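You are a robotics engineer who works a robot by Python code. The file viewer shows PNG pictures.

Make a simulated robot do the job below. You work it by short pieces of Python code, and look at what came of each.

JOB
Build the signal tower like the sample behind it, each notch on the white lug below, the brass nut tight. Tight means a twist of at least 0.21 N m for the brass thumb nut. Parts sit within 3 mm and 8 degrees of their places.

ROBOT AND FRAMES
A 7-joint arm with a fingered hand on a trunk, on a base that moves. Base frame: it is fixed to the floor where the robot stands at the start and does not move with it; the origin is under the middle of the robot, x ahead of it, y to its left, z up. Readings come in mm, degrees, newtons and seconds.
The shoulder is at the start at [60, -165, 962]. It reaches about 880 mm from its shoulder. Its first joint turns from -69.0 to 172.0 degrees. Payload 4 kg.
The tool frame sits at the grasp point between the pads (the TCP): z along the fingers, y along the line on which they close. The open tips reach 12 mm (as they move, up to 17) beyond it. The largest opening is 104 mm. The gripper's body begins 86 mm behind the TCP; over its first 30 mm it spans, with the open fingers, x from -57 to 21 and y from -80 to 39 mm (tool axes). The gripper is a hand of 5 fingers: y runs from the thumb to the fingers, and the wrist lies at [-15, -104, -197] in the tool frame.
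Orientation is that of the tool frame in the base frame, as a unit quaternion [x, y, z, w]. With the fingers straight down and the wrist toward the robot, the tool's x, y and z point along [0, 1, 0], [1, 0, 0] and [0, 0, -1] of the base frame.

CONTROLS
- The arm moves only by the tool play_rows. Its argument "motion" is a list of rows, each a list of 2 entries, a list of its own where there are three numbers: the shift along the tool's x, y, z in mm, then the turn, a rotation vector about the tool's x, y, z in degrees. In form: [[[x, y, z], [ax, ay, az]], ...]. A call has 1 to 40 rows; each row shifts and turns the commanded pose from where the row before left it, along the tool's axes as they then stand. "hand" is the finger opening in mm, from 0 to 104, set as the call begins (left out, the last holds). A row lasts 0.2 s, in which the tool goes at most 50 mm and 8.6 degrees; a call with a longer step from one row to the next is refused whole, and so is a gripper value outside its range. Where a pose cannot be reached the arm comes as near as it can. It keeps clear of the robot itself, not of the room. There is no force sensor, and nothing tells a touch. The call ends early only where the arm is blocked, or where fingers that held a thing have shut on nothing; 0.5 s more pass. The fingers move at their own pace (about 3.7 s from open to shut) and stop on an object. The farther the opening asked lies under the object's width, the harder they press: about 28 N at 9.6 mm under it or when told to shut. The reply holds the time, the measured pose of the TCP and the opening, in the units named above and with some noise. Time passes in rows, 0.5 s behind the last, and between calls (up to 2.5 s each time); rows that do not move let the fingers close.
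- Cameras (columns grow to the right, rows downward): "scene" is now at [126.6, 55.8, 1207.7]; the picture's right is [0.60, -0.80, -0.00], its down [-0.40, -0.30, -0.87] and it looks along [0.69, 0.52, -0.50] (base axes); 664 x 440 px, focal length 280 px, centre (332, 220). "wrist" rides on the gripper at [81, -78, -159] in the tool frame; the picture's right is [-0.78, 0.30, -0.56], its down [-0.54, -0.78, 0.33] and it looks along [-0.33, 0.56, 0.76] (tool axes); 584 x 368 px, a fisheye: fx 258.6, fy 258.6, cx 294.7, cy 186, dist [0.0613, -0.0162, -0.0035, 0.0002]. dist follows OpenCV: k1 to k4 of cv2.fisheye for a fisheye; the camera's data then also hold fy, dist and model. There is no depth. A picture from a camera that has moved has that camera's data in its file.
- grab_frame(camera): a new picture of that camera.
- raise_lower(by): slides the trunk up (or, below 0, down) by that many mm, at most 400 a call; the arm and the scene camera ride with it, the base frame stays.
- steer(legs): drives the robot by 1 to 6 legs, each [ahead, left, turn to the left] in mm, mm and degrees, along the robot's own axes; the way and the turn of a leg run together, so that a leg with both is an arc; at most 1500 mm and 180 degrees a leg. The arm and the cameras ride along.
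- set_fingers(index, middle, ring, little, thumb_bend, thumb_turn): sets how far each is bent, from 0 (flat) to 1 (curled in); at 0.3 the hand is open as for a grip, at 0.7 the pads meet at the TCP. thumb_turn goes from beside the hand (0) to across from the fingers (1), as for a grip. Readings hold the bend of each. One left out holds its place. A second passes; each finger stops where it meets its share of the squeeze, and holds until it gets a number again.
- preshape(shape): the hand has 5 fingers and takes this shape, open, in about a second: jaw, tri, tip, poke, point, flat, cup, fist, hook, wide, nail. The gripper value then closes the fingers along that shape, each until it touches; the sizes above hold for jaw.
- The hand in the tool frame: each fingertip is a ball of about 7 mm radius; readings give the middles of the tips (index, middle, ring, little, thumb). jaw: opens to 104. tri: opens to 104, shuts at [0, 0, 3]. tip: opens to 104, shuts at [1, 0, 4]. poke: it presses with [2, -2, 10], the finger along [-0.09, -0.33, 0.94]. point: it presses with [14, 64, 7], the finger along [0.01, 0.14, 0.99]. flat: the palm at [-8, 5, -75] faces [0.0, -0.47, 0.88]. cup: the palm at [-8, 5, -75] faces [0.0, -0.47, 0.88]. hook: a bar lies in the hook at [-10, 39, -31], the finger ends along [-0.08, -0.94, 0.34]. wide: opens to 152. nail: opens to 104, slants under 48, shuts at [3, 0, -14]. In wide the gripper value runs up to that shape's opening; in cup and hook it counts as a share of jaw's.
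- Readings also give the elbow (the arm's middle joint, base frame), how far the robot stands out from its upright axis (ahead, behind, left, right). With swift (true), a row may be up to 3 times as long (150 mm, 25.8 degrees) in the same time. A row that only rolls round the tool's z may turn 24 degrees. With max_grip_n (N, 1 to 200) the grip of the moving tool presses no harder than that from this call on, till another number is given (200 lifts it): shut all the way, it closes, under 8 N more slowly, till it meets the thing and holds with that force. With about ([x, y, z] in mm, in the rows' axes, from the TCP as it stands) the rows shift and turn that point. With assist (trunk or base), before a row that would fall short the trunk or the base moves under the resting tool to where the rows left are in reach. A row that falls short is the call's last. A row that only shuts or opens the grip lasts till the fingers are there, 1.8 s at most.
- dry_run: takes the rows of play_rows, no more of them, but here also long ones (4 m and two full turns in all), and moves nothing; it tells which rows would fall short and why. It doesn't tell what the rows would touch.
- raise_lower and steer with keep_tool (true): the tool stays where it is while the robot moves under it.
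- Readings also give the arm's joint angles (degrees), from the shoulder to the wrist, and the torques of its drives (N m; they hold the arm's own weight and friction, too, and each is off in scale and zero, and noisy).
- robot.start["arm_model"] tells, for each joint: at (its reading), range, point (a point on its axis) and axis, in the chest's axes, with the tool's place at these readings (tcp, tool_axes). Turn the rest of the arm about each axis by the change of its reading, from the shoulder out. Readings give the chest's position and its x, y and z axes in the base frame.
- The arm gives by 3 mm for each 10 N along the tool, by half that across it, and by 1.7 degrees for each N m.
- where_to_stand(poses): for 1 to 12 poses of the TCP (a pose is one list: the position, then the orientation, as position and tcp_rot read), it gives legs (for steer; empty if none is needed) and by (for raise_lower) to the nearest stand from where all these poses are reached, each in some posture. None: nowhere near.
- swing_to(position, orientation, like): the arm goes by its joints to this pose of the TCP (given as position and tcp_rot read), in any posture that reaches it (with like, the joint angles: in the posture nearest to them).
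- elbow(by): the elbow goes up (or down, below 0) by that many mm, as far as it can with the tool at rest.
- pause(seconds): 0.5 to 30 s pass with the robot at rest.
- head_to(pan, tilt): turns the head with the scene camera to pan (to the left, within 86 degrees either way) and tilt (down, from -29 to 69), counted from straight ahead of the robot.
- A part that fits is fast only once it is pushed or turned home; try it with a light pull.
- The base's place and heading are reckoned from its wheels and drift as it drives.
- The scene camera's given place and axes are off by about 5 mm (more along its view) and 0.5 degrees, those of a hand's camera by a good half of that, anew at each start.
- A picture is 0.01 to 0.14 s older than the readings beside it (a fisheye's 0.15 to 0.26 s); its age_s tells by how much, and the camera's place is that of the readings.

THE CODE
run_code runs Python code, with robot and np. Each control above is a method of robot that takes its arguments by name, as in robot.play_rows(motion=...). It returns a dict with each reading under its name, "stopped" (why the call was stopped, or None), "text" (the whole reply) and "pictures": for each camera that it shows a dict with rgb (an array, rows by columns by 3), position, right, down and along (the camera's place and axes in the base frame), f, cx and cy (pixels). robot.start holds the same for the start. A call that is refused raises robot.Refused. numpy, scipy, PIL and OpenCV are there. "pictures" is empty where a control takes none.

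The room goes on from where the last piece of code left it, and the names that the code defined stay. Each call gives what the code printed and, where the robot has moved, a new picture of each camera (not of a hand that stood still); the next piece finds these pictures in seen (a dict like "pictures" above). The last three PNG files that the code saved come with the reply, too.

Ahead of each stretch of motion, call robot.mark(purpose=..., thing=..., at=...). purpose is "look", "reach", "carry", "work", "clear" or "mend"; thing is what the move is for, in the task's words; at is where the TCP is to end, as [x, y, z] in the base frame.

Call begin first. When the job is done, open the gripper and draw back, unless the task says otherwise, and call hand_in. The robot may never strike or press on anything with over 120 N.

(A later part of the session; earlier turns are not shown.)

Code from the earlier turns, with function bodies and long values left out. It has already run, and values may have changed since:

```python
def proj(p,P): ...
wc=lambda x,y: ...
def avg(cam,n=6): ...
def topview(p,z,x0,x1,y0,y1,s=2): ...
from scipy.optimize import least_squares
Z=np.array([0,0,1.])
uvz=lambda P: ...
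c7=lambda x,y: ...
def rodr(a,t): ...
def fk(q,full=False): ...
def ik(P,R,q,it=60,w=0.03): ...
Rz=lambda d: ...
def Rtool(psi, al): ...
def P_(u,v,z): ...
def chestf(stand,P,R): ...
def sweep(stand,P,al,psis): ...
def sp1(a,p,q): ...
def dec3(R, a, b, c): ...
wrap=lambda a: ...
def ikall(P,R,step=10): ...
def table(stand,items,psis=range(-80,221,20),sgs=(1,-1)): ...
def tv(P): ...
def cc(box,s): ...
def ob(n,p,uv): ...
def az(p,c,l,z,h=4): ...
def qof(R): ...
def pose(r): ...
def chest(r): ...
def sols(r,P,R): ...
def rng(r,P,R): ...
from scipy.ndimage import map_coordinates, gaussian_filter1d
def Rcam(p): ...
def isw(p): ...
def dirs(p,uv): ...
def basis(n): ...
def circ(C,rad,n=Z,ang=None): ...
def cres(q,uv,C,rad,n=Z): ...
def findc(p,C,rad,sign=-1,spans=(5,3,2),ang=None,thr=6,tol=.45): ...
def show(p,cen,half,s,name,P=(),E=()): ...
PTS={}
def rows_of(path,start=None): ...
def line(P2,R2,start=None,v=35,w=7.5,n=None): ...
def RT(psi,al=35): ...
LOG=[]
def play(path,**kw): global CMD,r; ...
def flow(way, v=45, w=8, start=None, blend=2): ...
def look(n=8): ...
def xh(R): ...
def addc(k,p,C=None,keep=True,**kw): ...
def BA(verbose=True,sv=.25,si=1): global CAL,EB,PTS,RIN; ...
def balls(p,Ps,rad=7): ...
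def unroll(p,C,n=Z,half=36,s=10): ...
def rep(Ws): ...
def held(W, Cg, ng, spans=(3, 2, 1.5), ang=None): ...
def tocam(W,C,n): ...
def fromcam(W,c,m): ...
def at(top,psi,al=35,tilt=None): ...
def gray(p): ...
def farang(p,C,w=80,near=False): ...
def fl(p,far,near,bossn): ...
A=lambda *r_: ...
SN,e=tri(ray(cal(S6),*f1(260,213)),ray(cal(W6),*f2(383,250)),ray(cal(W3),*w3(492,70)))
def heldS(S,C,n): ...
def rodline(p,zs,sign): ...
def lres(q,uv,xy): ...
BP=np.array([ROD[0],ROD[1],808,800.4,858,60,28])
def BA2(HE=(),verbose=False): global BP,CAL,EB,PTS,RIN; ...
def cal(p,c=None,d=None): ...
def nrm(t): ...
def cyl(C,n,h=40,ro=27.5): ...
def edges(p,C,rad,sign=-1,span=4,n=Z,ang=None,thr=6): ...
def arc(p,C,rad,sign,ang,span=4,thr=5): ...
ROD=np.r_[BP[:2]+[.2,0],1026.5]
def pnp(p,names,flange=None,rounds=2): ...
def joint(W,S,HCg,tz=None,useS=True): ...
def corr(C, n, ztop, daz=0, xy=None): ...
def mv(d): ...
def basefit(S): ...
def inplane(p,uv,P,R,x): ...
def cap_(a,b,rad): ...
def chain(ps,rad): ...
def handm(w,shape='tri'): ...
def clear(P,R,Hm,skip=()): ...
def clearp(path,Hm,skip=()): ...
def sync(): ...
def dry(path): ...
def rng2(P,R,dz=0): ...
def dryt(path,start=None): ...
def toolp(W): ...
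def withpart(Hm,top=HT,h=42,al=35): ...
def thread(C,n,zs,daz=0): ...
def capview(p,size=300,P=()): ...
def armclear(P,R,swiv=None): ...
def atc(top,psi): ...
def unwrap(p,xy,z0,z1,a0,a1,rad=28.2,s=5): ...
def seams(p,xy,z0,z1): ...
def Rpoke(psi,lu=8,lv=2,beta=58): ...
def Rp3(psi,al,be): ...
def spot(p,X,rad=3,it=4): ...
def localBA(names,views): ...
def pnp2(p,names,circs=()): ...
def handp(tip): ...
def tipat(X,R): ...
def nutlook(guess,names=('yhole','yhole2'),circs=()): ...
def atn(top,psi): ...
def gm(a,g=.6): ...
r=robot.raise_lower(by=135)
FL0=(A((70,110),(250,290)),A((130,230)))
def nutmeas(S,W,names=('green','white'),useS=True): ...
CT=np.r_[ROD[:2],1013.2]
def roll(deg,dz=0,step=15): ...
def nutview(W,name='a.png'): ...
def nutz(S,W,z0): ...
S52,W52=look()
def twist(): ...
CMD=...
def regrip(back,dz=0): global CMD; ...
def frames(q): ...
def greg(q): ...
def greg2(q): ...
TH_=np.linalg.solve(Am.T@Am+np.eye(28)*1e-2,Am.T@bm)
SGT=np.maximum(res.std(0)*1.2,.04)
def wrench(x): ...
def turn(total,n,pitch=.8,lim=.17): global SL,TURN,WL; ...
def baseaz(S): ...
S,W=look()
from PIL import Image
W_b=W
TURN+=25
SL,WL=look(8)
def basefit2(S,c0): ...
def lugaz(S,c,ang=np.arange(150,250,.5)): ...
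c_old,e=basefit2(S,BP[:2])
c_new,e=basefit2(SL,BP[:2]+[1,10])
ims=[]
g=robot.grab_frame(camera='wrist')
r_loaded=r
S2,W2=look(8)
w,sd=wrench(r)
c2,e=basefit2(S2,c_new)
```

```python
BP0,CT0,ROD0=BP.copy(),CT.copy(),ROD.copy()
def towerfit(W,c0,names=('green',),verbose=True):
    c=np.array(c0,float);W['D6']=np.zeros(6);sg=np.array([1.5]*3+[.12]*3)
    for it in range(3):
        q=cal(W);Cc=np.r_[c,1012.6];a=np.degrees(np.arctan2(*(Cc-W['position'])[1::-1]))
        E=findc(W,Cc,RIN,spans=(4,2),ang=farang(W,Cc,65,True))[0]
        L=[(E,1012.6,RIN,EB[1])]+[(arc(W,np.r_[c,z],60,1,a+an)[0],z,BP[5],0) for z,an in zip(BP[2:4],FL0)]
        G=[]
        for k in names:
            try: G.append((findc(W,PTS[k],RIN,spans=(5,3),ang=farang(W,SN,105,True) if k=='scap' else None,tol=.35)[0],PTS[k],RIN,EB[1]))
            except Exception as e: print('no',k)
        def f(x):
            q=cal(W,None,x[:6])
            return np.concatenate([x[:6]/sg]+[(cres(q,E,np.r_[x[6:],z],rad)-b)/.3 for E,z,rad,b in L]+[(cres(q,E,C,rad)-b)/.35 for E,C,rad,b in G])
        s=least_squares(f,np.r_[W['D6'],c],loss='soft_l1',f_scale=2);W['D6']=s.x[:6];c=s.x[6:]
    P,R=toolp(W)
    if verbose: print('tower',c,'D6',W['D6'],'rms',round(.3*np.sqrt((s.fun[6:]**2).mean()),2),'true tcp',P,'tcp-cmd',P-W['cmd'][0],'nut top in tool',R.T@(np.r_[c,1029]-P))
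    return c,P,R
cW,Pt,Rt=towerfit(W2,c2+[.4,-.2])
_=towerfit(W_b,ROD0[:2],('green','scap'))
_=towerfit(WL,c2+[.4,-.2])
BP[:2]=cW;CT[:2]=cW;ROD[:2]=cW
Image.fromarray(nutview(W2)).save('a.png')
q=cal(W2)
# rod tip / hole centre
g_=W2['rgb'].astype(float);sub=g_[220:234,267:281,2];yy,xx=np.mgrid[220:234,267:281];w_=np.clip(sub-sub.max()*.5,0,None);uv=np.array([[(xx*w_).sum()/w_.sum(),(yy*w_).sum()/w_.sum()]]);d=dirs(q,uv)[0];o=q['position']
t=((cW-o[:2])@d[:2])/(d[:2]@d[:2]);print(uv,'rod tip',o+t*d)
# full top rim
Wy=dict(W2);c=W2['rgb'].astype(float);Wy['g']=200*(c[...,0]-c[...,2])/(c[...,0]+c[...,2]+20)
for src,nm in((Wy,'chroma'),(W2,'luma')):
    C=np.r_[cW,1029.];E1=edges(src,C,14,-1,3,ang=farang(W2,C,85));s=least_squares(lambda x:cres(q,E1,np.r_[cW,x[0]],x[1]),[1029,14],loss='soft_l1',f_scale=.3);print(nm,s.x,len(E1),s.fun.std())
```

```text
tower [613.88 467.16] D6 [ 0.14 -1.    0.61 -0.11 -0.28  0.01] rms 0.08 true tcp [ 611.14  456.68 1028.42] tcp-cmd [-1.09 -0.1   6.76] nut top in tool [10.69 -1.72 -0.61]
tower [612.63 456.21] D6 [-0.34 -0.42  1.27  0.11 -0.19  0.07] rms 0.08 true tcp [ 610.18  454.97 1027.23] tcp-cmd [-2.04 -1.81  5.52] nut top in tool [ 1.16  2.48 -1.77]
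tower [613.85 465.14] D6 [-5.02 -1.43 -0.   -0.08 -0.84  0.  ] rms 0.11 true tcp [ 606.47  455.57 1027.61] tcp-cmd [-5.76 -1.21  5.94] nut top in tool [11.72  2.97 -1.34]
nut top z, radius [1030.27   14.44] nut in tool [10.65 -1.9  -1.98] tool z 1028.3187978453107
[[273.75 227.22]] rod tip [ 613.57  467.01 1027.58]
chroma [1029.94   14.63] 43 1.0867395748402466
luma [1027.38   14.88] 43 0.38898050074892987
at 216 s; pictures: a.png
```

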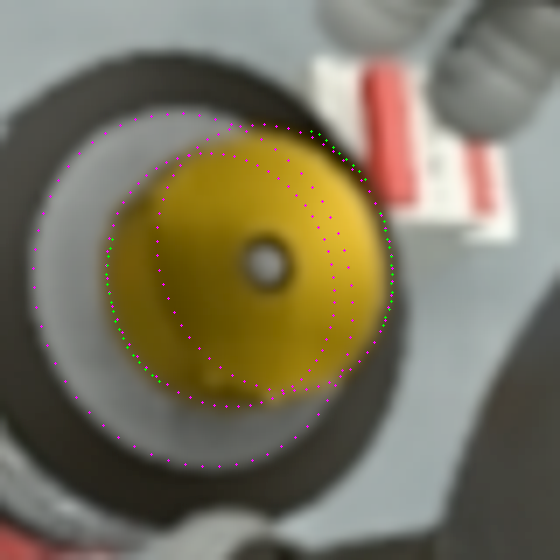

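```python
robot.mark(purpose='mend',thing='brass thumb nut',at=[614,467,1026])
OFF=np.array([-1.1,-.7,6.3])   # true - cmd
R1=CMD[1]@Rz(-45)
tgt=np.r_[cW,1026.3]-R1[:,0]*1.0-OFF
n=4;fr=[.15,.5,.85,1]
p0=CMD[0].copy();R0=CMD[1].copy();top=tgt+Z*27
path=[(p0+(top-p0)*a,R0@Rz(-45*a)) for a in fr]
print(dryt(path))
assert dryt(path).startswith('every')
play(path)
r=robot.preshape(shape='tip');print(r['text'])
```

```text
every row is in reach
Traceback (most recent call last):
  File "code115", line 10, in <module>
    play(path)
    ~~~~^^^^^^
  File "code19", line 5, in play
    r=robot.play_rows(motion=rows_of(path),**kw)
Refused: row 2 steps farther than a row can; nothing moved
at 216 s; pictures: scene, wrist
```

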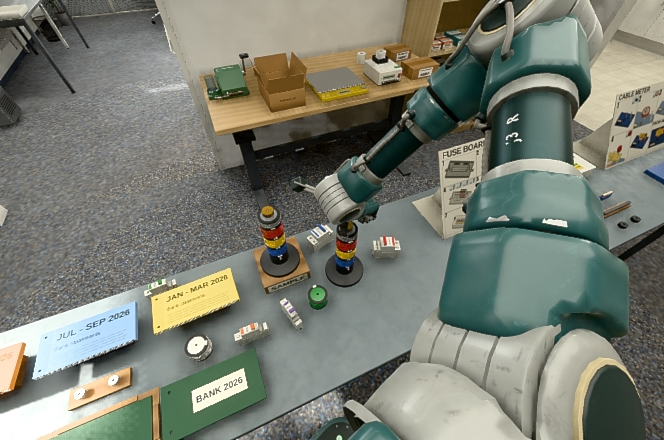

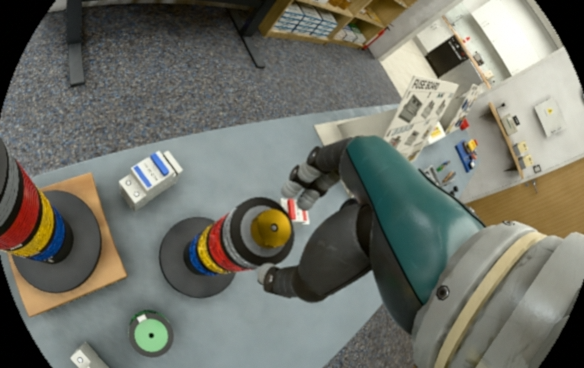

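```python
w_=np.array([.5,1,1,1,1,1,.5]);fr=np.cumsum(w_)/w_.sum()
path=[(p0+(top-p0)*a,R0@Rz(-45*a)) for a in fr]
assert dryt(path).startswith('every')
play(path)
r=robot.preshape(shape='tip');print(r['text'])
S3,W3=look(6);_=towerfit(W3,cW,('green','scap'))
```

```text
t 218.0 stopped None pos [ 614.9  466.7 1051.8] err [-0.44 -0.23  4.8 ] rot err [-0.22 -0.12  0.24] w 54.5 q [-30.8, 121.8, -14.7, 124.8, 23.7, -38.0, 119.7] chest z 1371.6
time: 218.9
position: [614.9, 466.7, 1051.8]
tcp_rot: [0.564, 0.826, -0.001, 0.002]
width: 104.0
shape: tip
bend: [0.3, 0.92, 0.95, 0.96, 0.33, 0.97]
fingertips: [[1.1, 58.0, 2.8], [-9.5, -2.9, -45.2], [-25.1, -7.3, -55.6], [-36.2, -8.5, -61.4], [-0.1, -58.7, 1.8]]
joint angles: [-30.9, 121.8, -14.7, 124.8, 23.8, -38.0, 119.8]
joint torques: [8.67, 10.74, 4.35, -0.59, -0.39, -0.33, -0.01]
elbow: [490.8, 236.0, 1512.7]
trunk travel left (down, up): [-866.0, 44.0]
robot x, y, heading: [41.4, 425.6, 46.8]
stands out: [485.0, 240.0, 240.0, 541.0]
chest position: [48.7, 424.9, 1371.6]
chest axes: [[0.6846, 0.729, -0.0015], [-0.7289, 0.6846, 0.0037], [0.0037, -0.0014, 1.0]]
head pan, tilt: [-42.1, 50.0]
cam in reading frame [  80.33  -79.47 -157.81]  in cmd frame [  80.77  -80.26 -162.2 ]
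tower [613.46 466.85] D6 [ 0.25  1.34  0.52  0.05 -0.31 -0.12] rms 0.09 true tcp [ 614.39  466.07 1051.6 ] tcp-cmd [-0.95 -0.85  4.6 ] nut top in tool [ 1.23 -0.66 22.59]
at 219 s; pictures: scene, wrist
```

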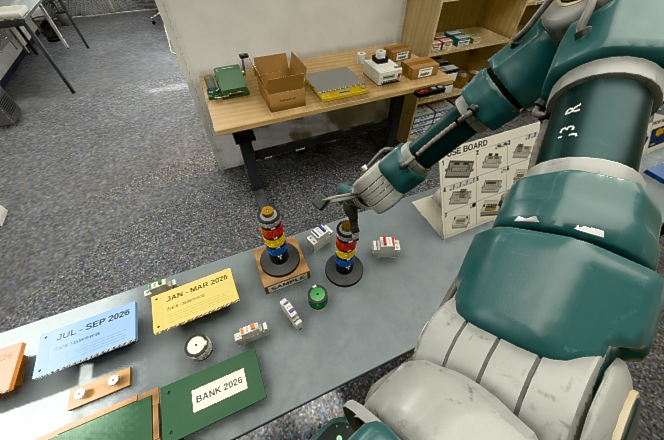

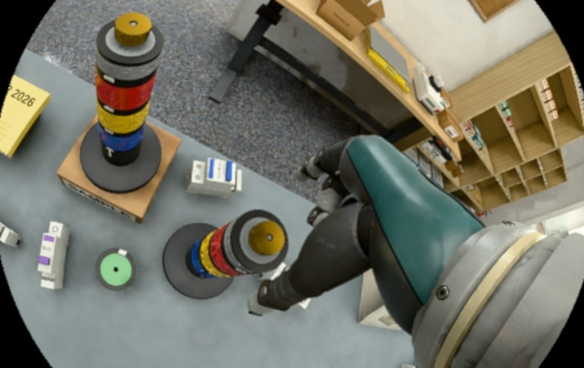

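```python
robot.mark(purpose='mend',thing='brass thumb nut',at=[614,467,1026])
p0=CMD[0].copy();R0=CMD[1].copy();d=R0@np.array([1.2,0,25.2])
w_=np.array([.6,1,1,1,.8,.5,.25]);fr=np.cumsum(w_)/w_.sum()
path=[(p0+d*a,R0) for a in fr]
assert dryt(path).startswith('every')
play(path,hand=38)
print(r['fingertips'],r['joint torques'],wrench(r)[0]);r_free=r
S4,W4=look(8);c4,P4,R4=towerfit(W4,cW,('green','scap'))
S4['D6']=S52['D6'];cs4,e=basefit2(S4,c2);print(cs4,e,lugaz(S4,cs4))
Image.fromarray(W4['rgb']).crop((150,160,350,310)).resize((1200,900),Image.BICUBIC).save('Wz.png')
```

```text
t 220.6 stopped None pos [ 615.5  469.  1027.3] err [0.6  0.96 5.5 ] rot err [-0.22 -0.12  0.15] w 39.6 q [-37.3, 117.9, -9.7, 122.7, 21.3, -40.2, 119.1] chest z 1371.6
[[-0.4, 26.5, 3.5], [-8.7, -4.1, -47.1], [-23.7, -7.6, -54.5], [-35.9, -8.4, -61.2], [-0.2, -27.3, 2.1]] [8.51, 9.94, 4.75, -0.3, -0.41, -0.25, -0.03] [ 0.58  0.29 -1.4  -0.01  0.01  0.04]
cam in reading frame [  80.8   -78.21 -158.21]  in cmd frame [  81.97  -77.61 -163.3 ]
tower [613.56 466.87] D6 [-1.35 -1.    0.65 -0.04 -0.18 -0.11] rms 0.08 true tcp [ 614.28  466.73 1027.63] tcp-cmd [-0.62 -1.31  5.83] nut top in tool [ 0.37 -0.62 -1.37]
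[613.52 467.27] 0.10761563629899328 [np.float64(208.0), np.float64(212.0), np.float64(202.5), np.float64(200.5), np.float64(203.5)]
at 221 s; pictures: scene, wrist, Wz.png
```

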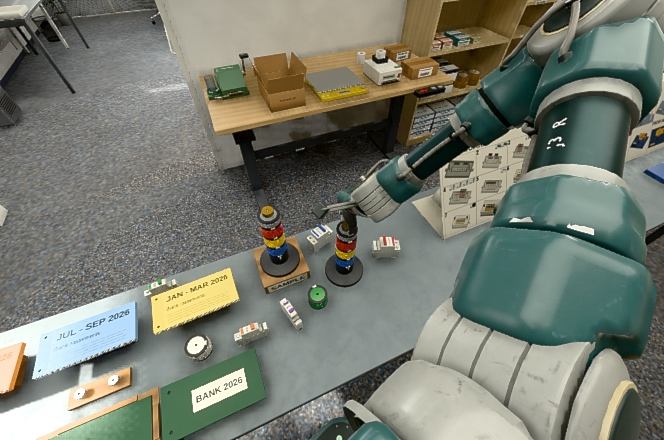

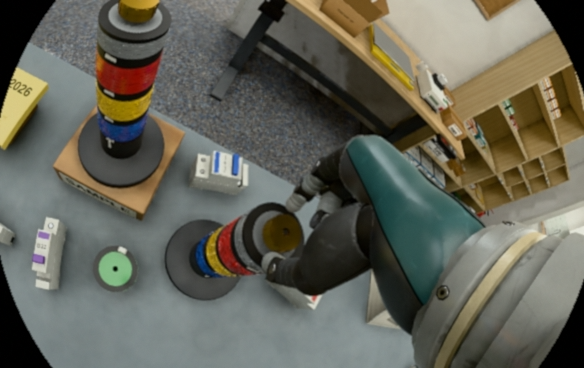

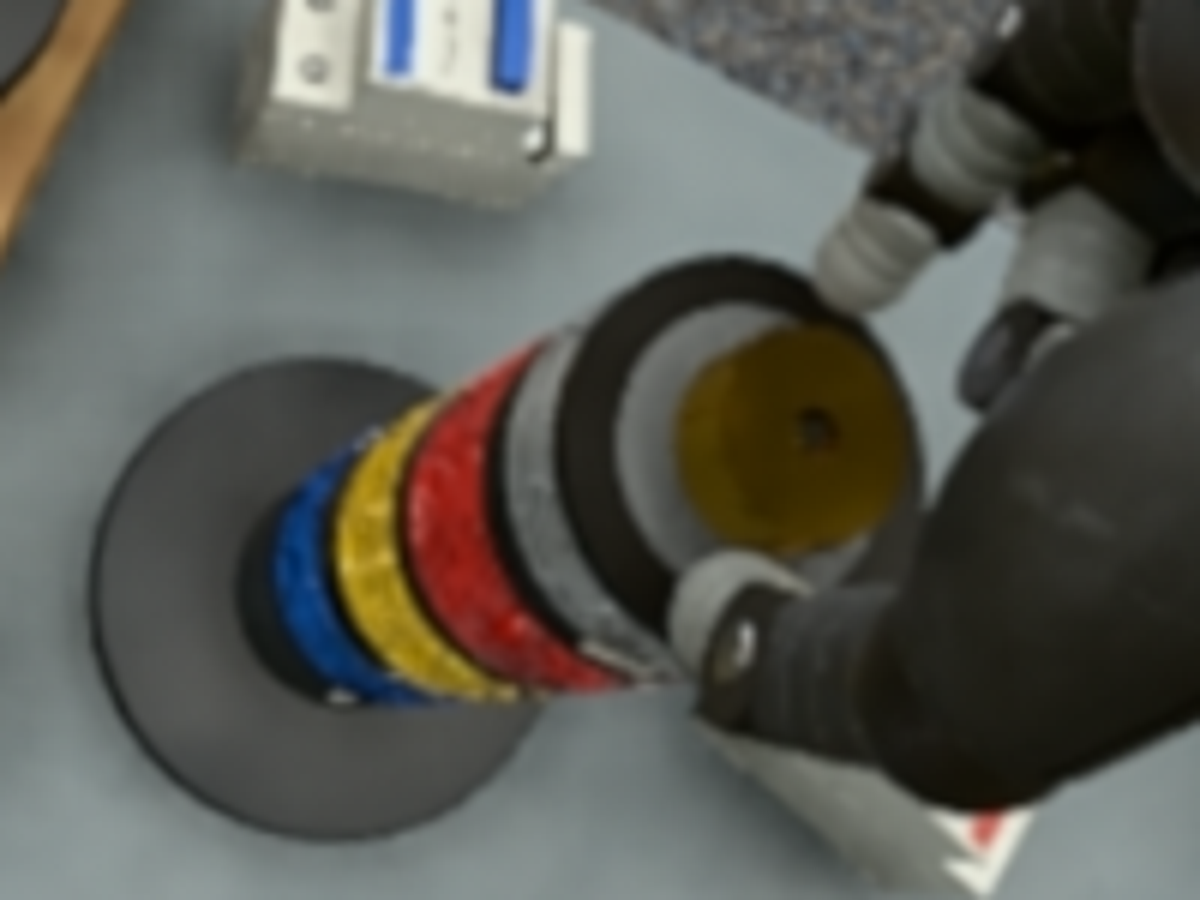

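```python
p0=CMD[0].copy();R0=CMD[1].copy();p1=p0+R0@np.array([.8,-.1,1.4])
play([(p1,R0),(p1,R0)],hand=12,max_grip_n=27)
print(r['fingertips'],r['bend'],r['joint torques'],wrench(r)[0]);r_grip=r
S5,W5=look(8);c5,P5,R5=towerfit(W5,cW,('green','scap'))
S5['D6']=S52['D6'];cs5,e=basefit2(S5,c2);print(cs5,e,lugaz(S5,cs5))
Image.fromarray(W5['rgb']).crop((150,160,350,310)).resize((1200,900),Image.BICUBIC).save('Wz.png')
```

```text
t 221.6 stopped None pos [ 614.4  467.2 1024.6] err [-0.12 -1.55  4.2 ] rot err [-0.57 -0.02 -0.01] w 26.3 q [-37.8, 117.7, -9.4, 122.7, 21.2, -40.4, 119.2] chest z 1371.4
[[0.8, 15.1, 3.1], [-9.1, -3.1, -50.2], [-25.1, -7.3, -58.0], [-35.8, -8.0, -63.7], [1.7, -18.9, 2.2]] [0.64, 0.95, 0.97, 0.98, 0.59, 1.0] [9.64, 10.33, 5.93, -0.64, -0.75, -0.39, 0.03] [ 2.02  0.32  0.93 -0.03 -0.    0.04]
cam in reading frame [  80.82  -78.96 -158.32]  in cmd frame [  80.93  -79.11 -162.  ]
tower [613.45 466.86] D6 [ 0.36  0.03  1.28  0.05 -0.17 -0.07] rms 0.09 true tcp [ 614.43  466.88 1025.48] tcp-cmd [-0.09 -1.87  5.08] nut top in tool [ 0.3  -0.92 -3.52]
[613.39 466.99] 0.11989983052287924 [np.float64(209.0), np.float64(202.0), np.float64(202.5), np.float64(203.0), np.float64(202.5)]
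at 222 s; pictures: scene, wrist, Wz.png
```

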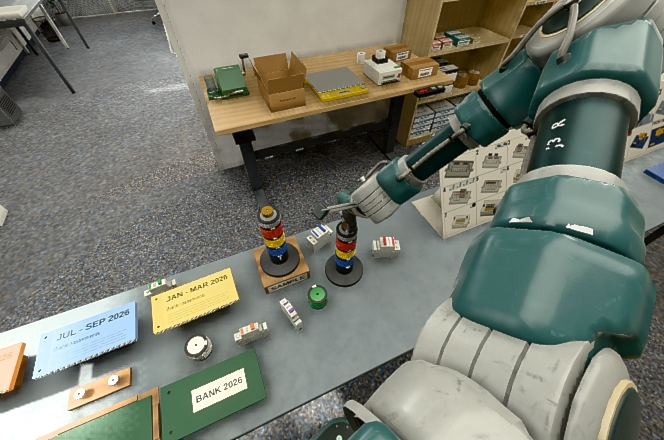

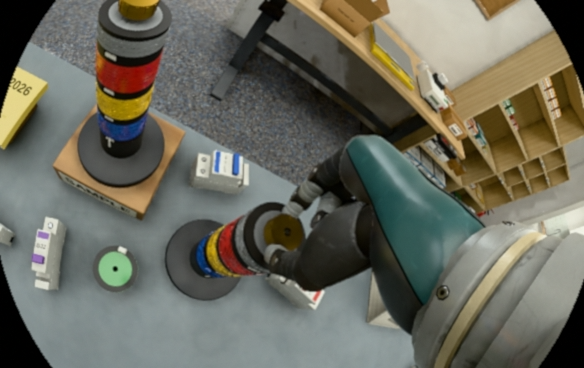

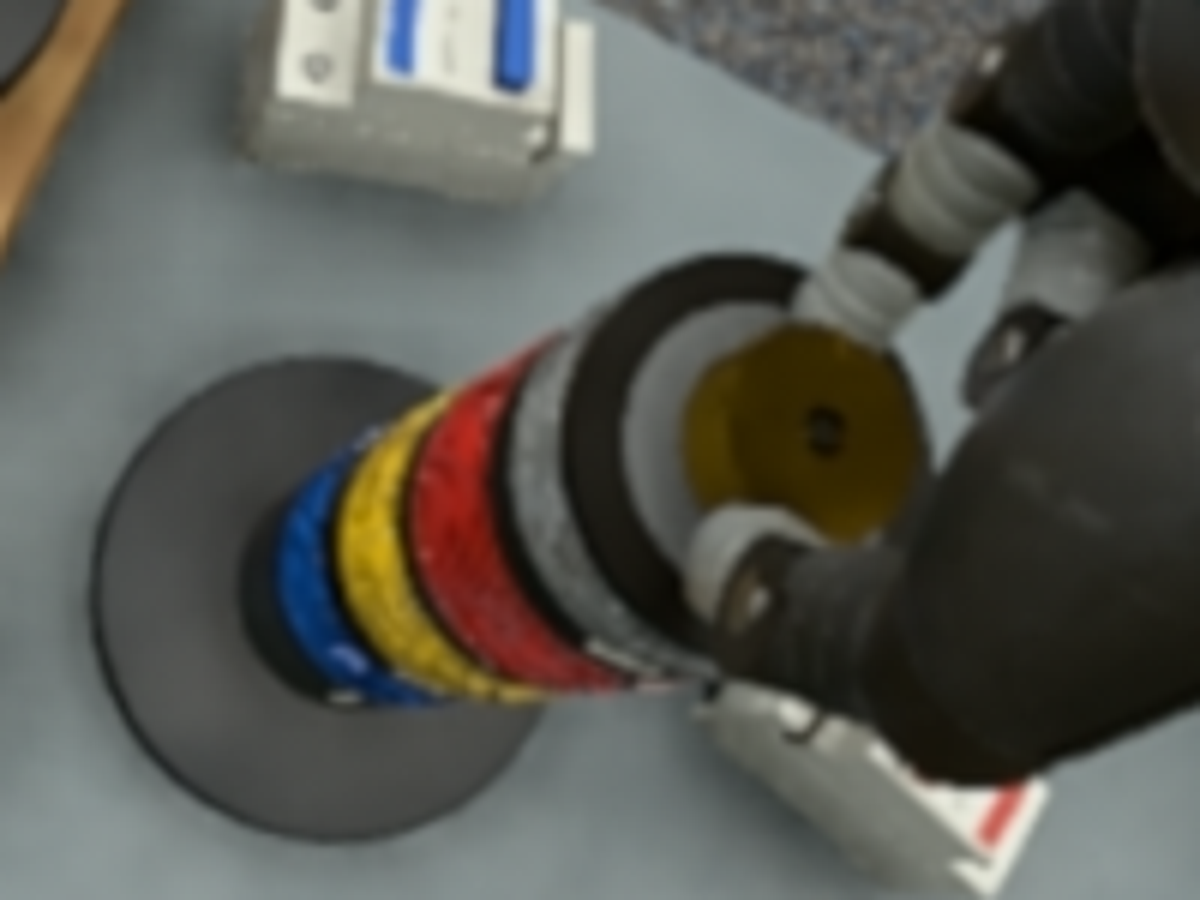

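```python
robot.mark(purpose='work',thing='brass thumb nut',at=[614,467,1025])
def tw(deg,dz=0,step=6,**kw):
    global SL,WL,TURN
    path=roll(deg,0,step)
    path=[(p+R[:,2]*dz*min(1,(i+1)/2),R) for i,(p,R) in enumerate(path)]
    assert dryt(path).startswith('every')
    play(path,**kw);TURN+=deg
    print(r['fingertips'][0],r['fingertips'][4],r['bend'],r['joint torques'],'wrench',wrench(r)[0])
    SL,WL=look(8);towerfit(WL,cW,('green',))
    SL['D6']=S52['D6'];cs,e=basefit2(SL,c2);l=lugaz(SL,cs);print(cs,round(e,2),np.array(l),np.mean(l))
    Image.fromarray(WL['rgb']).crop((150,160,350,310)).resize((1200,900),Image.BICUBIC).save('Wz.png')
    Image.fromarray(np.hstack([show(s_,(346,255),(28,38),12,None) for s_ in (S5,SL)])).save('a.png')
tw(15,1.2)
```

```text
t 222.7 stopped None pos [ 613.3  467.4 1024.2] err [-1.22 -1.35  5.  ] rot err [-0.16 -0.01  0.12] w 22.5 q [-43.8, 118.8, -1.4, 123.5, 30.2, -51.6, 126.8] chest z 1371.0
[1.9, 15.0, 3.6] [-4.8, -19.0, 2.8] [0.65, 1.0, 1.0, 1.0, 0.59, 1.0] [9.67, 8.44, 4.65, -1.18, -0.57, -0.9, 0.06] wrench [ 0.69 -1.75  0.21 -0.01 -0.01 -0.08]
cam in reading frame [  82.55  -77.15 -159.12]  in cmd frame [  81.62  -78.67 -163.9 ]
tower [611.64 463.89] D6 [-2.86 -3.37  0.52 -0.16 -0.02  0.  ] rms 0.08 true tcp [ 611.65  465.01 1025.43] tcp-cmd [-2.88 -3.74  6.23] nut top in tool [-1.14 -0.12 -3.56]
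[613.45 467.15] 0.14 [205.  206.5 200.5 208.5 211.5] 206.4
at 223 s; pictures: scene, wrist, Wz.png, a.png
```

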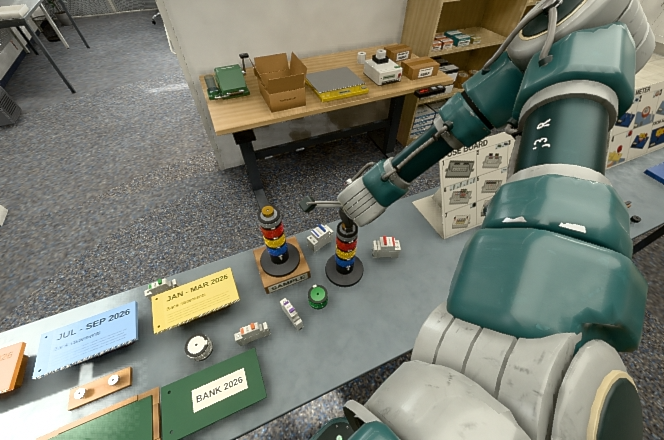

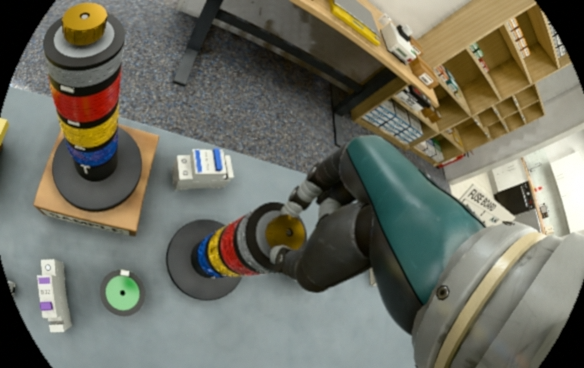

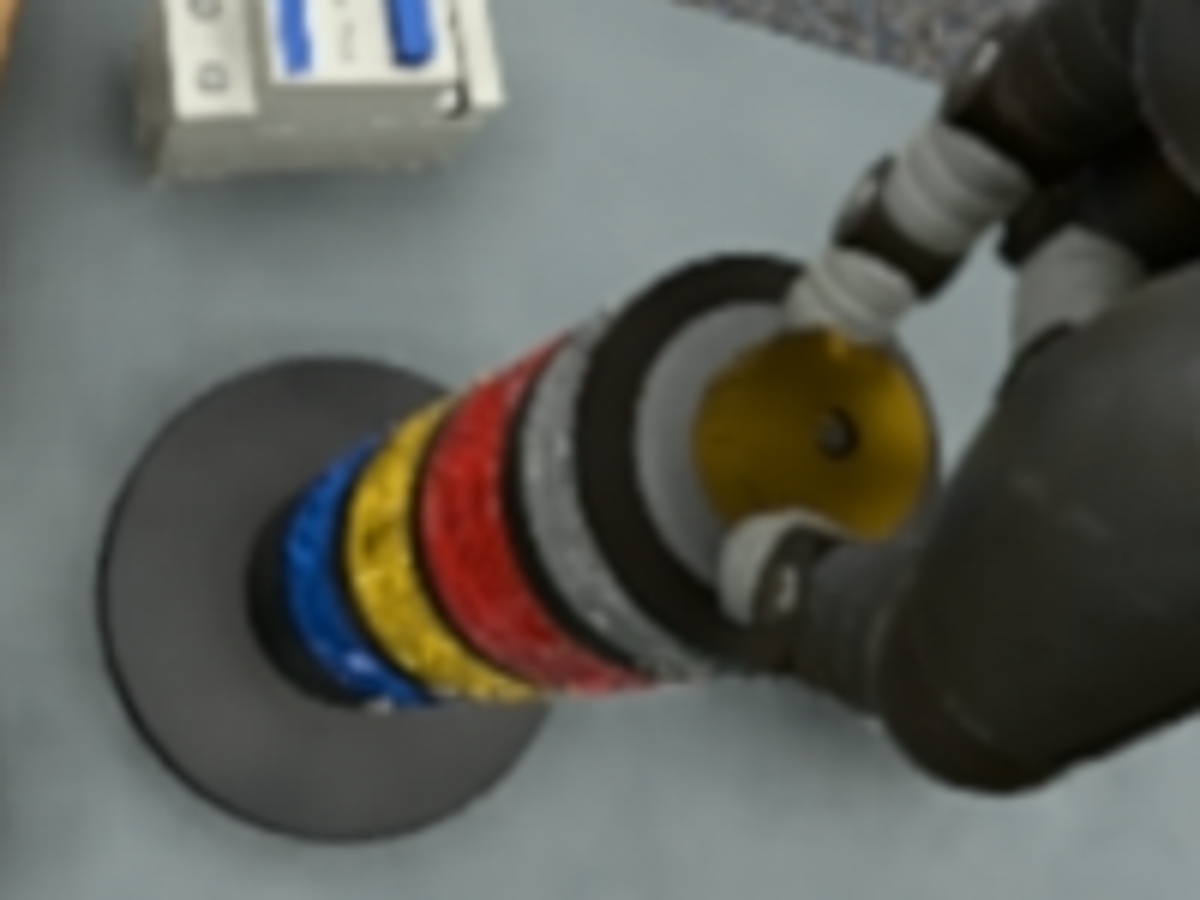

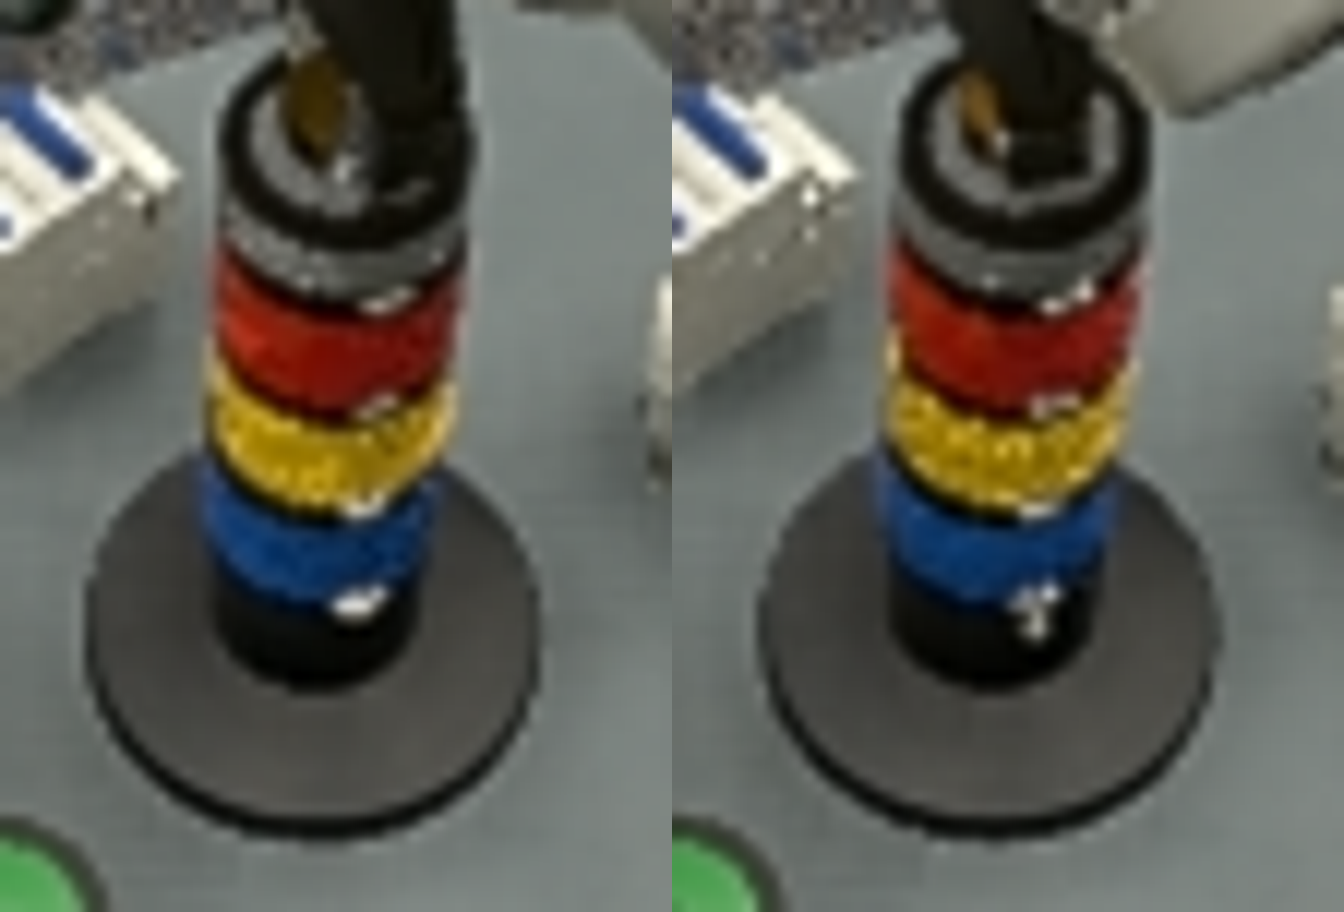

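```python
robot.mark(purpose='work',thing='brass thumb nut',at=[614,467,1025])
W6,S6,r6=WL,SL,r
def rep():
    global SL,WL
    P,R=pose(r)
    print('t',r['time'],r['stopped'],'P-cmd',P-CMD[0],'w',r['width'],r.get('shape'),r['fingertips'][0],r['fingertips'][1],r['fingertips'][4],r['bend'],r['joint torques'],'wrench',wrench(r)[0])
    Wp=WL
    SL,WL=look(8);towerfit(WL,cW,('green',))
    SL['D6']=S52['D6'];cs,e=basefit2(SL,c2);l=lugaz(SL,cs);print(cs,round(e,2),np.array(l),np.mean(l))
    Image.fromarray(np.hstack([Image.fromarray(w['rgb']).crop((240,175,340,285)).resize((600,660),Image.BICUBIC) for w in (Wp,WL)])).save('Wz.png')
    Image.fromarray(np.hstack([show(s_,(346,255),(28,38),12,None) for s_ in (S5,SL)])).save('a.png')
r=robot.set_fingers(thumb_turn=0.98);print(r['text'][:200]);rep()
```

```text
time: 223.5
position: [614.8, 467.5, 1025.7]
tcp_rot: [0.664, 0.748, -0.002, 0.003]
width: 19.4
shape: fingers
bend: [0.65, 1.0, 1.0, 1.0, 0.59, 0.99]
fingertips: [[1.4, 14.3, 2.1], [-9.1, -2.2, -59.0
t 223.5 None P-cmd [ 0.28 -1.25  6.5 ] w 19.4 fingers [1.4, 14.3, 2.1] [-9.1, -2.2, -59.0] [4.7, -20.1, 3.3] [0.65, 1.0, 1.0, 1.0, 0.59, 0.99] [10.38, 9.01, 5.18, -0.47, -0.53, -0.37, 0.28] wrench [ 1.55  0.62 -0.26  0.01 -0.02 -0.23]
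cam in reading frame [  80.54  -78.21 -157.56]  in cmd frame [  79.55  -79.09 -163.4 ]
tower [613.92 467.53] D6 [-0.51  0.27  0.66 -0.03 -0.23 -0.  ] rms 0.07 true tcp [ 614.72  467.41 1025.18] tcp-cmd [ 0.19 -1.35  5.98] nut top in tool [ 0.19 -0.76 -3.82]
[613.48 467.15] 0.12 [209.  198.  202.  202.  201.5] 202.5
at 224 s; pictures: scene, wrist, Wz.png, a.png
```

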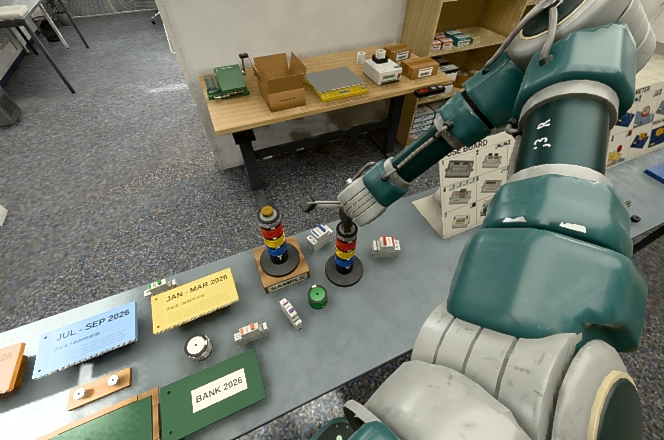

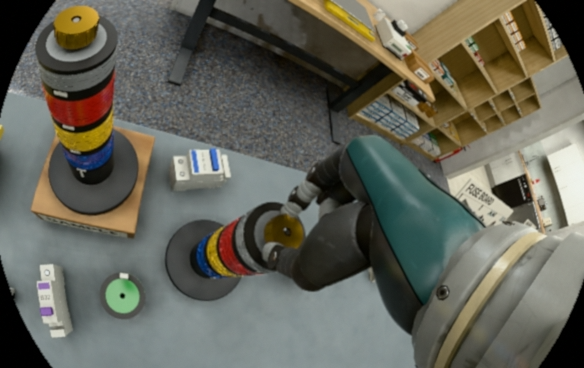

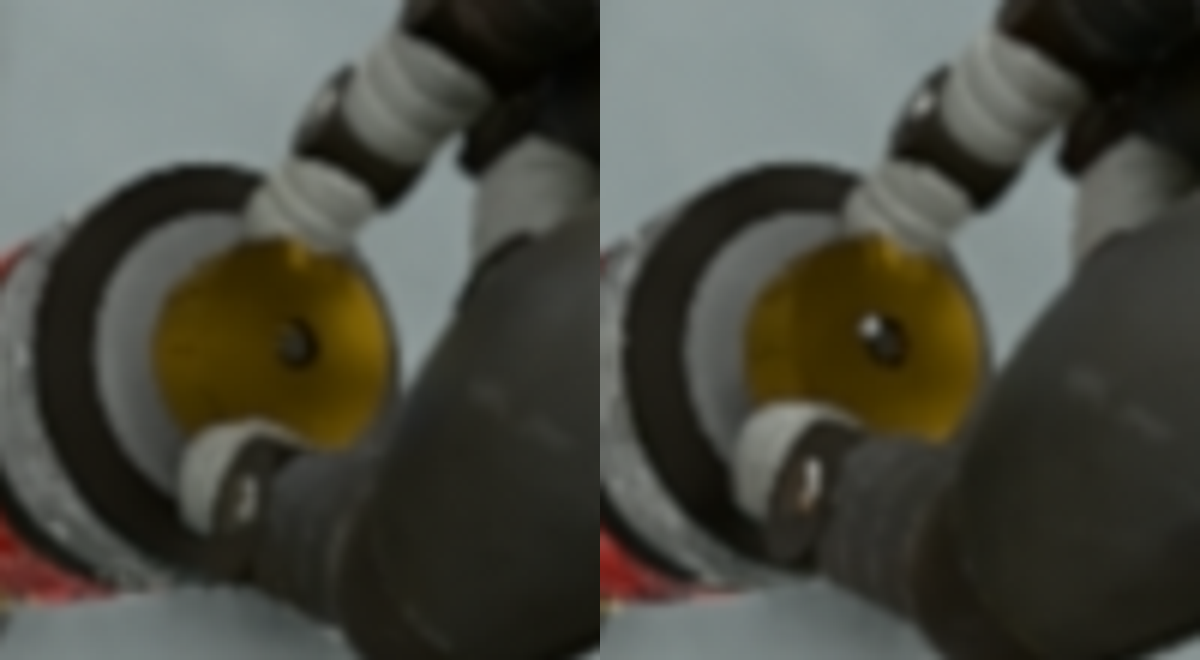

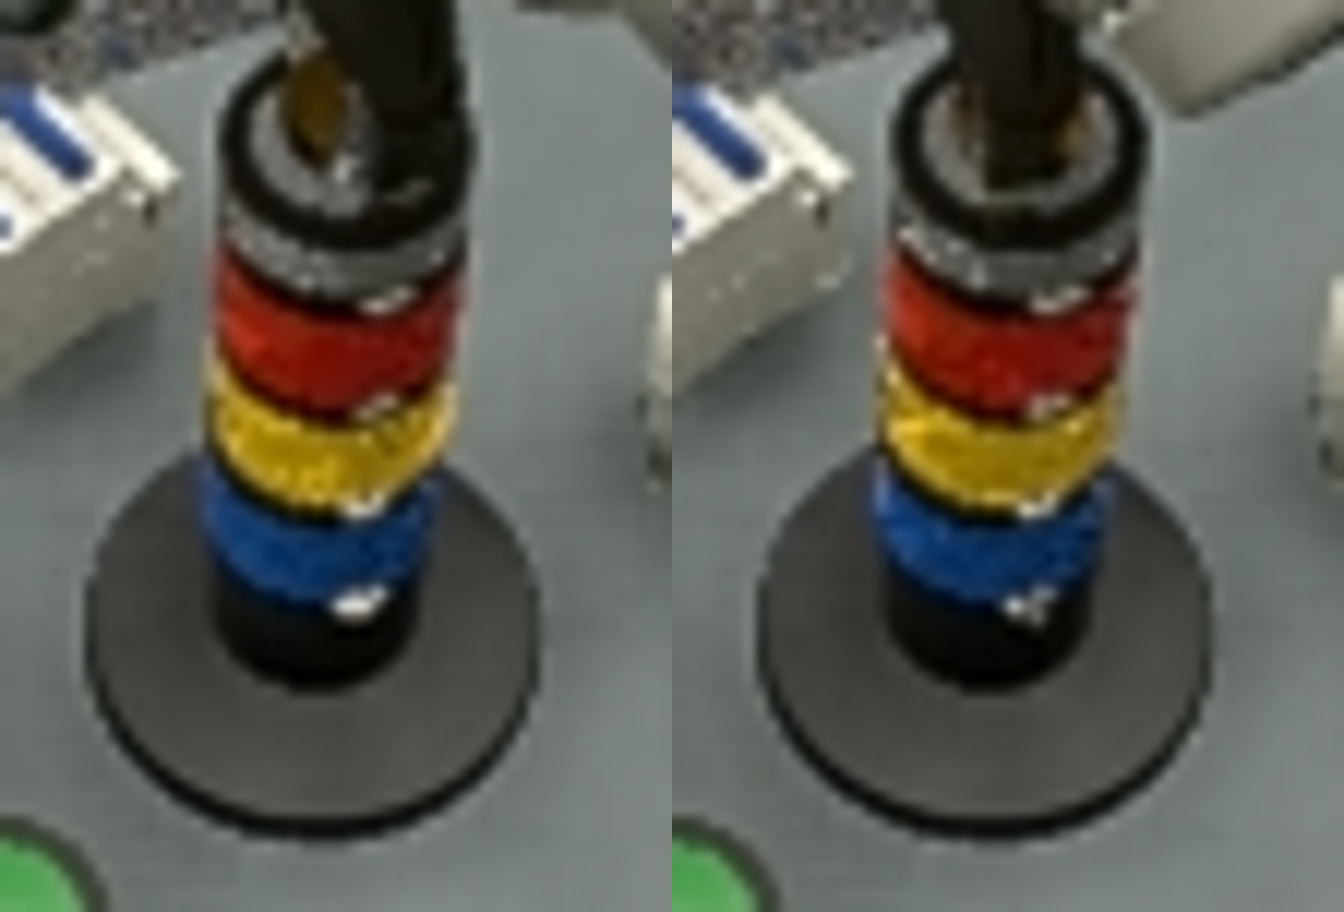

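```python
q_=np.array(r['joint angles']);p_,R_,ps,axs=fk(q_,True);J=np.vstack([np.cross(axs,p_-ps).T,axs.T]);print(J.T);print(np.array(r['joint torques'])-greg2(q_)@TH_)
W7,S7,r7=WL,SL,r
path=roll(15,0,6);assert dryt(path).startswith('every')
play(path);rep()
```

```text
[[ 344.55    0.11  359.82    0.     -1.      0.  ]
 [ 150.84   -2.02  158.83   -0.73    0.      0.69]
 [ 378.48  240.09  242.56    0.33   -0.88    0.35]
 [-265.01  423.74  -62.74    0.62    0.48    0.61]
 [-137.41   10.01  -65.32    0.41    0.47   -0.78]
 [  18.36  215.36  -54.      0.87    0.05    0.48]
 [  31.86   19.35    8.86    0.46   -0.39   -0.8 ]]
[ 0.77 -0.12  0.5  -0.21 -0.05  0.08  0.27]
t 224.8 stopped None pos [ 615.7  469.8 1024.3] err [1.18 1.05 5.1 ] rot err [-0.09 -0.07  0.04] w 2.4 q [-50.5, 121.6, 7.0, 122.3, 40.3, -60.8, 136.1] chest z 1372.2
t 224.8 None P-cmd [1.18 1.05 5.1 ] w 2.4 fingers [3.7, -3.4, -4.3] [-9.1, -2.2, -59.0] [15.1, 9.0, -9.0] [0.75, 1.0, 1.0, 1.0, 0.86, 1.0] [9.68, 7.57, 4.23, 1.48, 0.13, -0.16, -0.14] wrench [-3.48  2.67  0.74  0.01  0.03  0.04]
cam in reading frame [  82.55  -79.29 -159.03]  in cmd frame [  83.91  -78.58 -163.9 ]
tower [611.05 467.4 ] D6 [26.02 -0.47 -1.08 -0.2   3.94  0.01] rms 0.14 true tcp [ 629.62  470.53 1019.46] tcp-cmd [15.1   1.77  0.26] nut top in tool [ -6.08 -18.45  -8.27]
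[613.44 467.38] 0.19 [206.5 200.5 231.5 231.5 150. ] 204.0
at 225 s; pictures: scene, wrist, Wz.png, a.png
```

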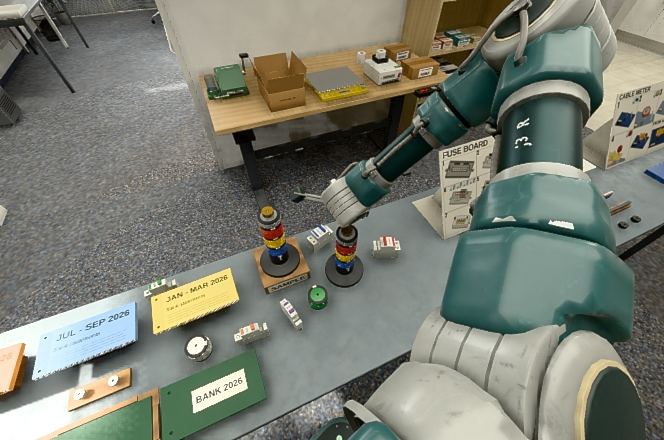

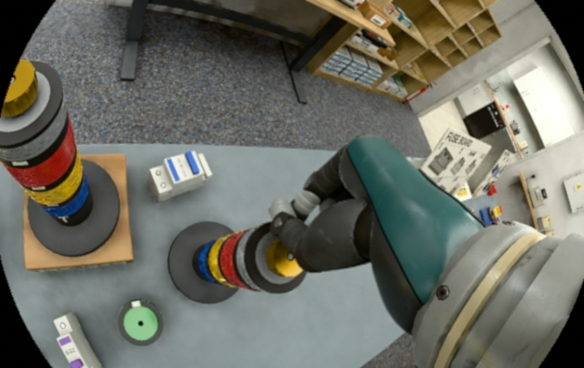

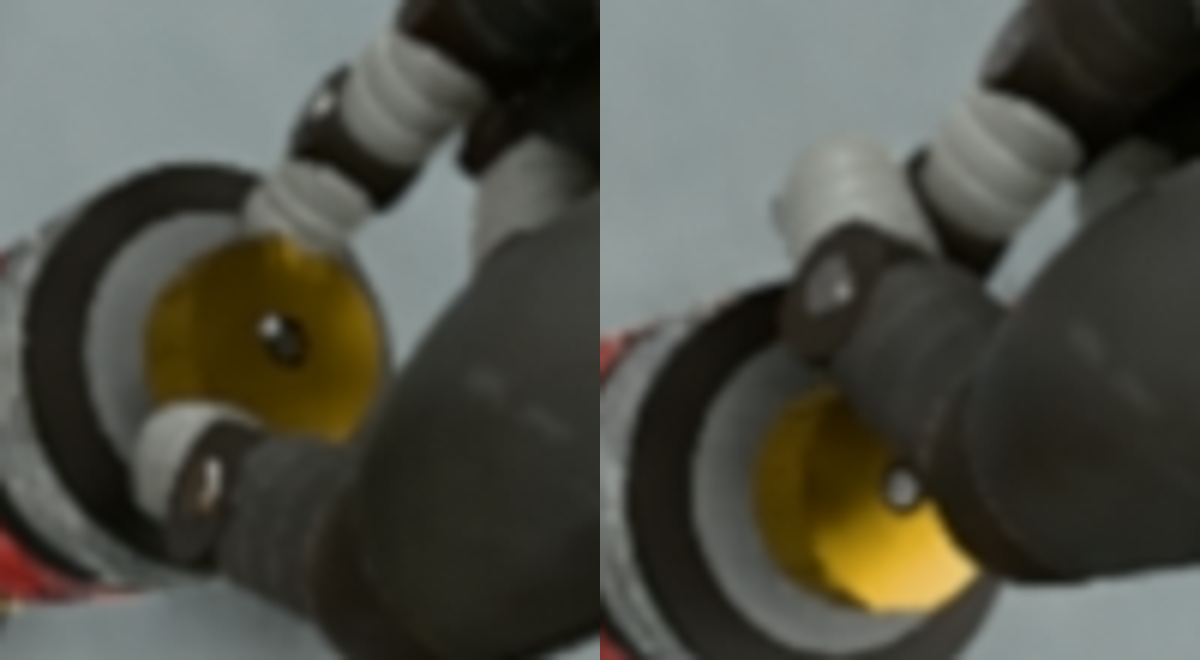

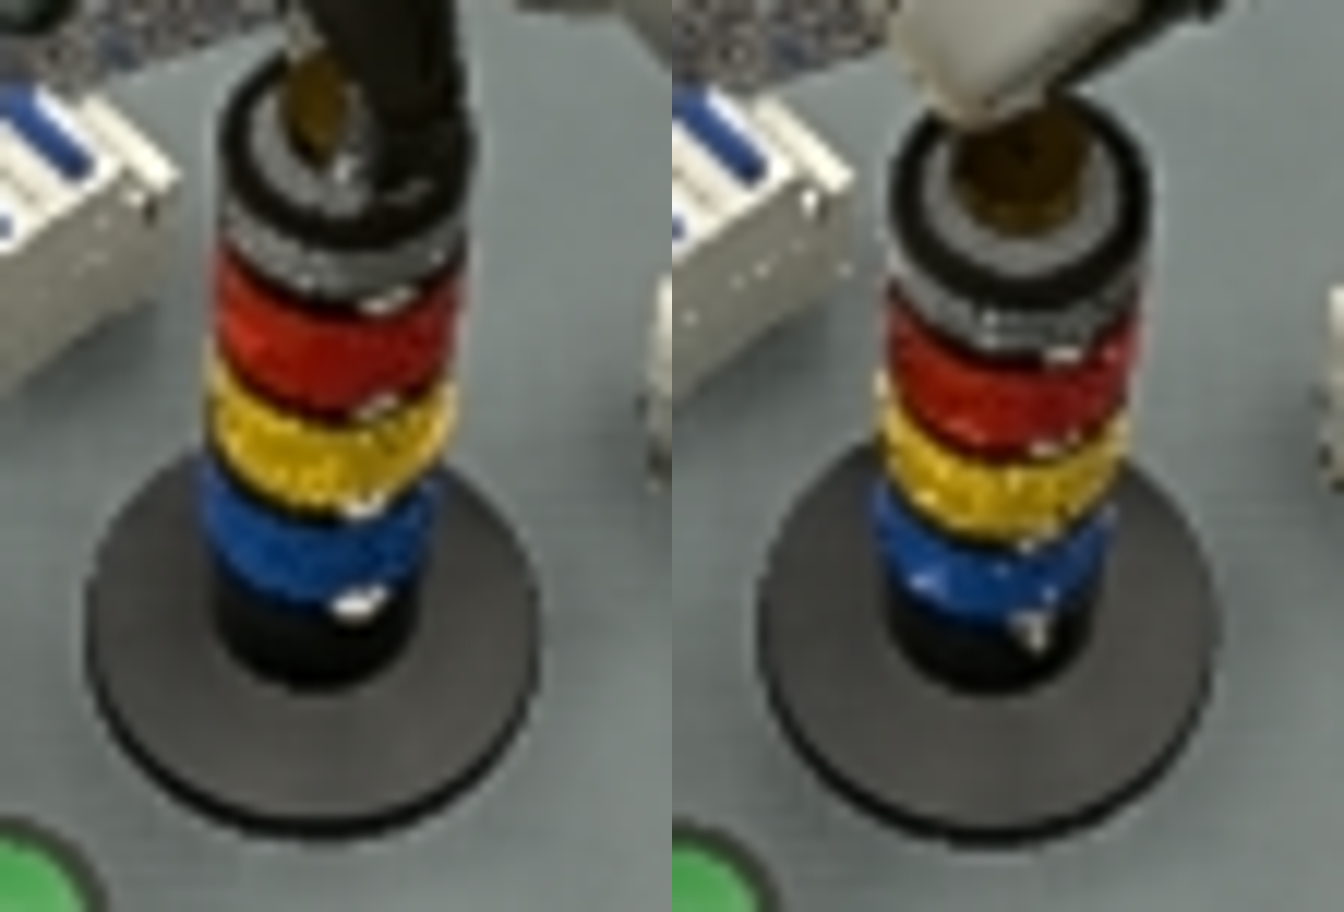

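```python
r8=r
S8,W8=look(8);S8['D6']=S52['D6']
print(np.abs(W8['rgb'].astype(int)-WL['rgb'])[170:300,230:350].mean())
pnp(W8,['green'])
q=cal(W8)
E,Cc,rad,e=findc(W8,np.r_[cW+[-17,1],1016.8],RIN,spans=(7,4,2),ang=farang(W8,np.r_[cW,1016],95,True));print('cap wrist',Cc,rad,e,Cc[:2]-cW)
E2,Cs,rad2,e2=findc(S8,Cc,RIN,spans=(4,2),ang=farang(S8,Cc,100,True));print('cap scene',Cs,rad2,e2,Cs[:2]-c2)
P8,R8=toolp(W8);print(P8,R8.T@(Cc-P8))
tips=[P8+R8@np.array(f) for f in r['fingertips']];print(tips)
show(W8,(270,245),(70,60),8,'a.png',P=[circ(Cc,rad),np.array(tips)],E=[E])
```

```text
cam in reading frame [  82.55  -79.29 -159.03]  in cmd frame [  83.91  -78.58 -163.9 ]
2.6975
pnp True [ 1.81 -1.49  0.79 -0.06 -0.06  0.01] rms px 0.06
cap wrist [ 598.14  467.05 1016.8 ] 20.333369200106553 0.16938851973615585 [-15.74  -0.11]
cap scene [ 596.88  466.78 1016.8 ] 20.723058946813076 0.11686084816526558 [-16.43  -0.3 ]
[ 616.62  469.91 1025.24] [ -5.66 -17.85   8.39]
[array([ 613.81,  474.1 , 1029.53]), array([ 612.86,  461.36, 1084.25]), array([ 607.95,  445.53, 1090.06]), array([ 604.91,  434.58, 1094.97]), array([ 627.8 ,  483.46, 1034.25])]
at 225 s; pictures: a.png
```

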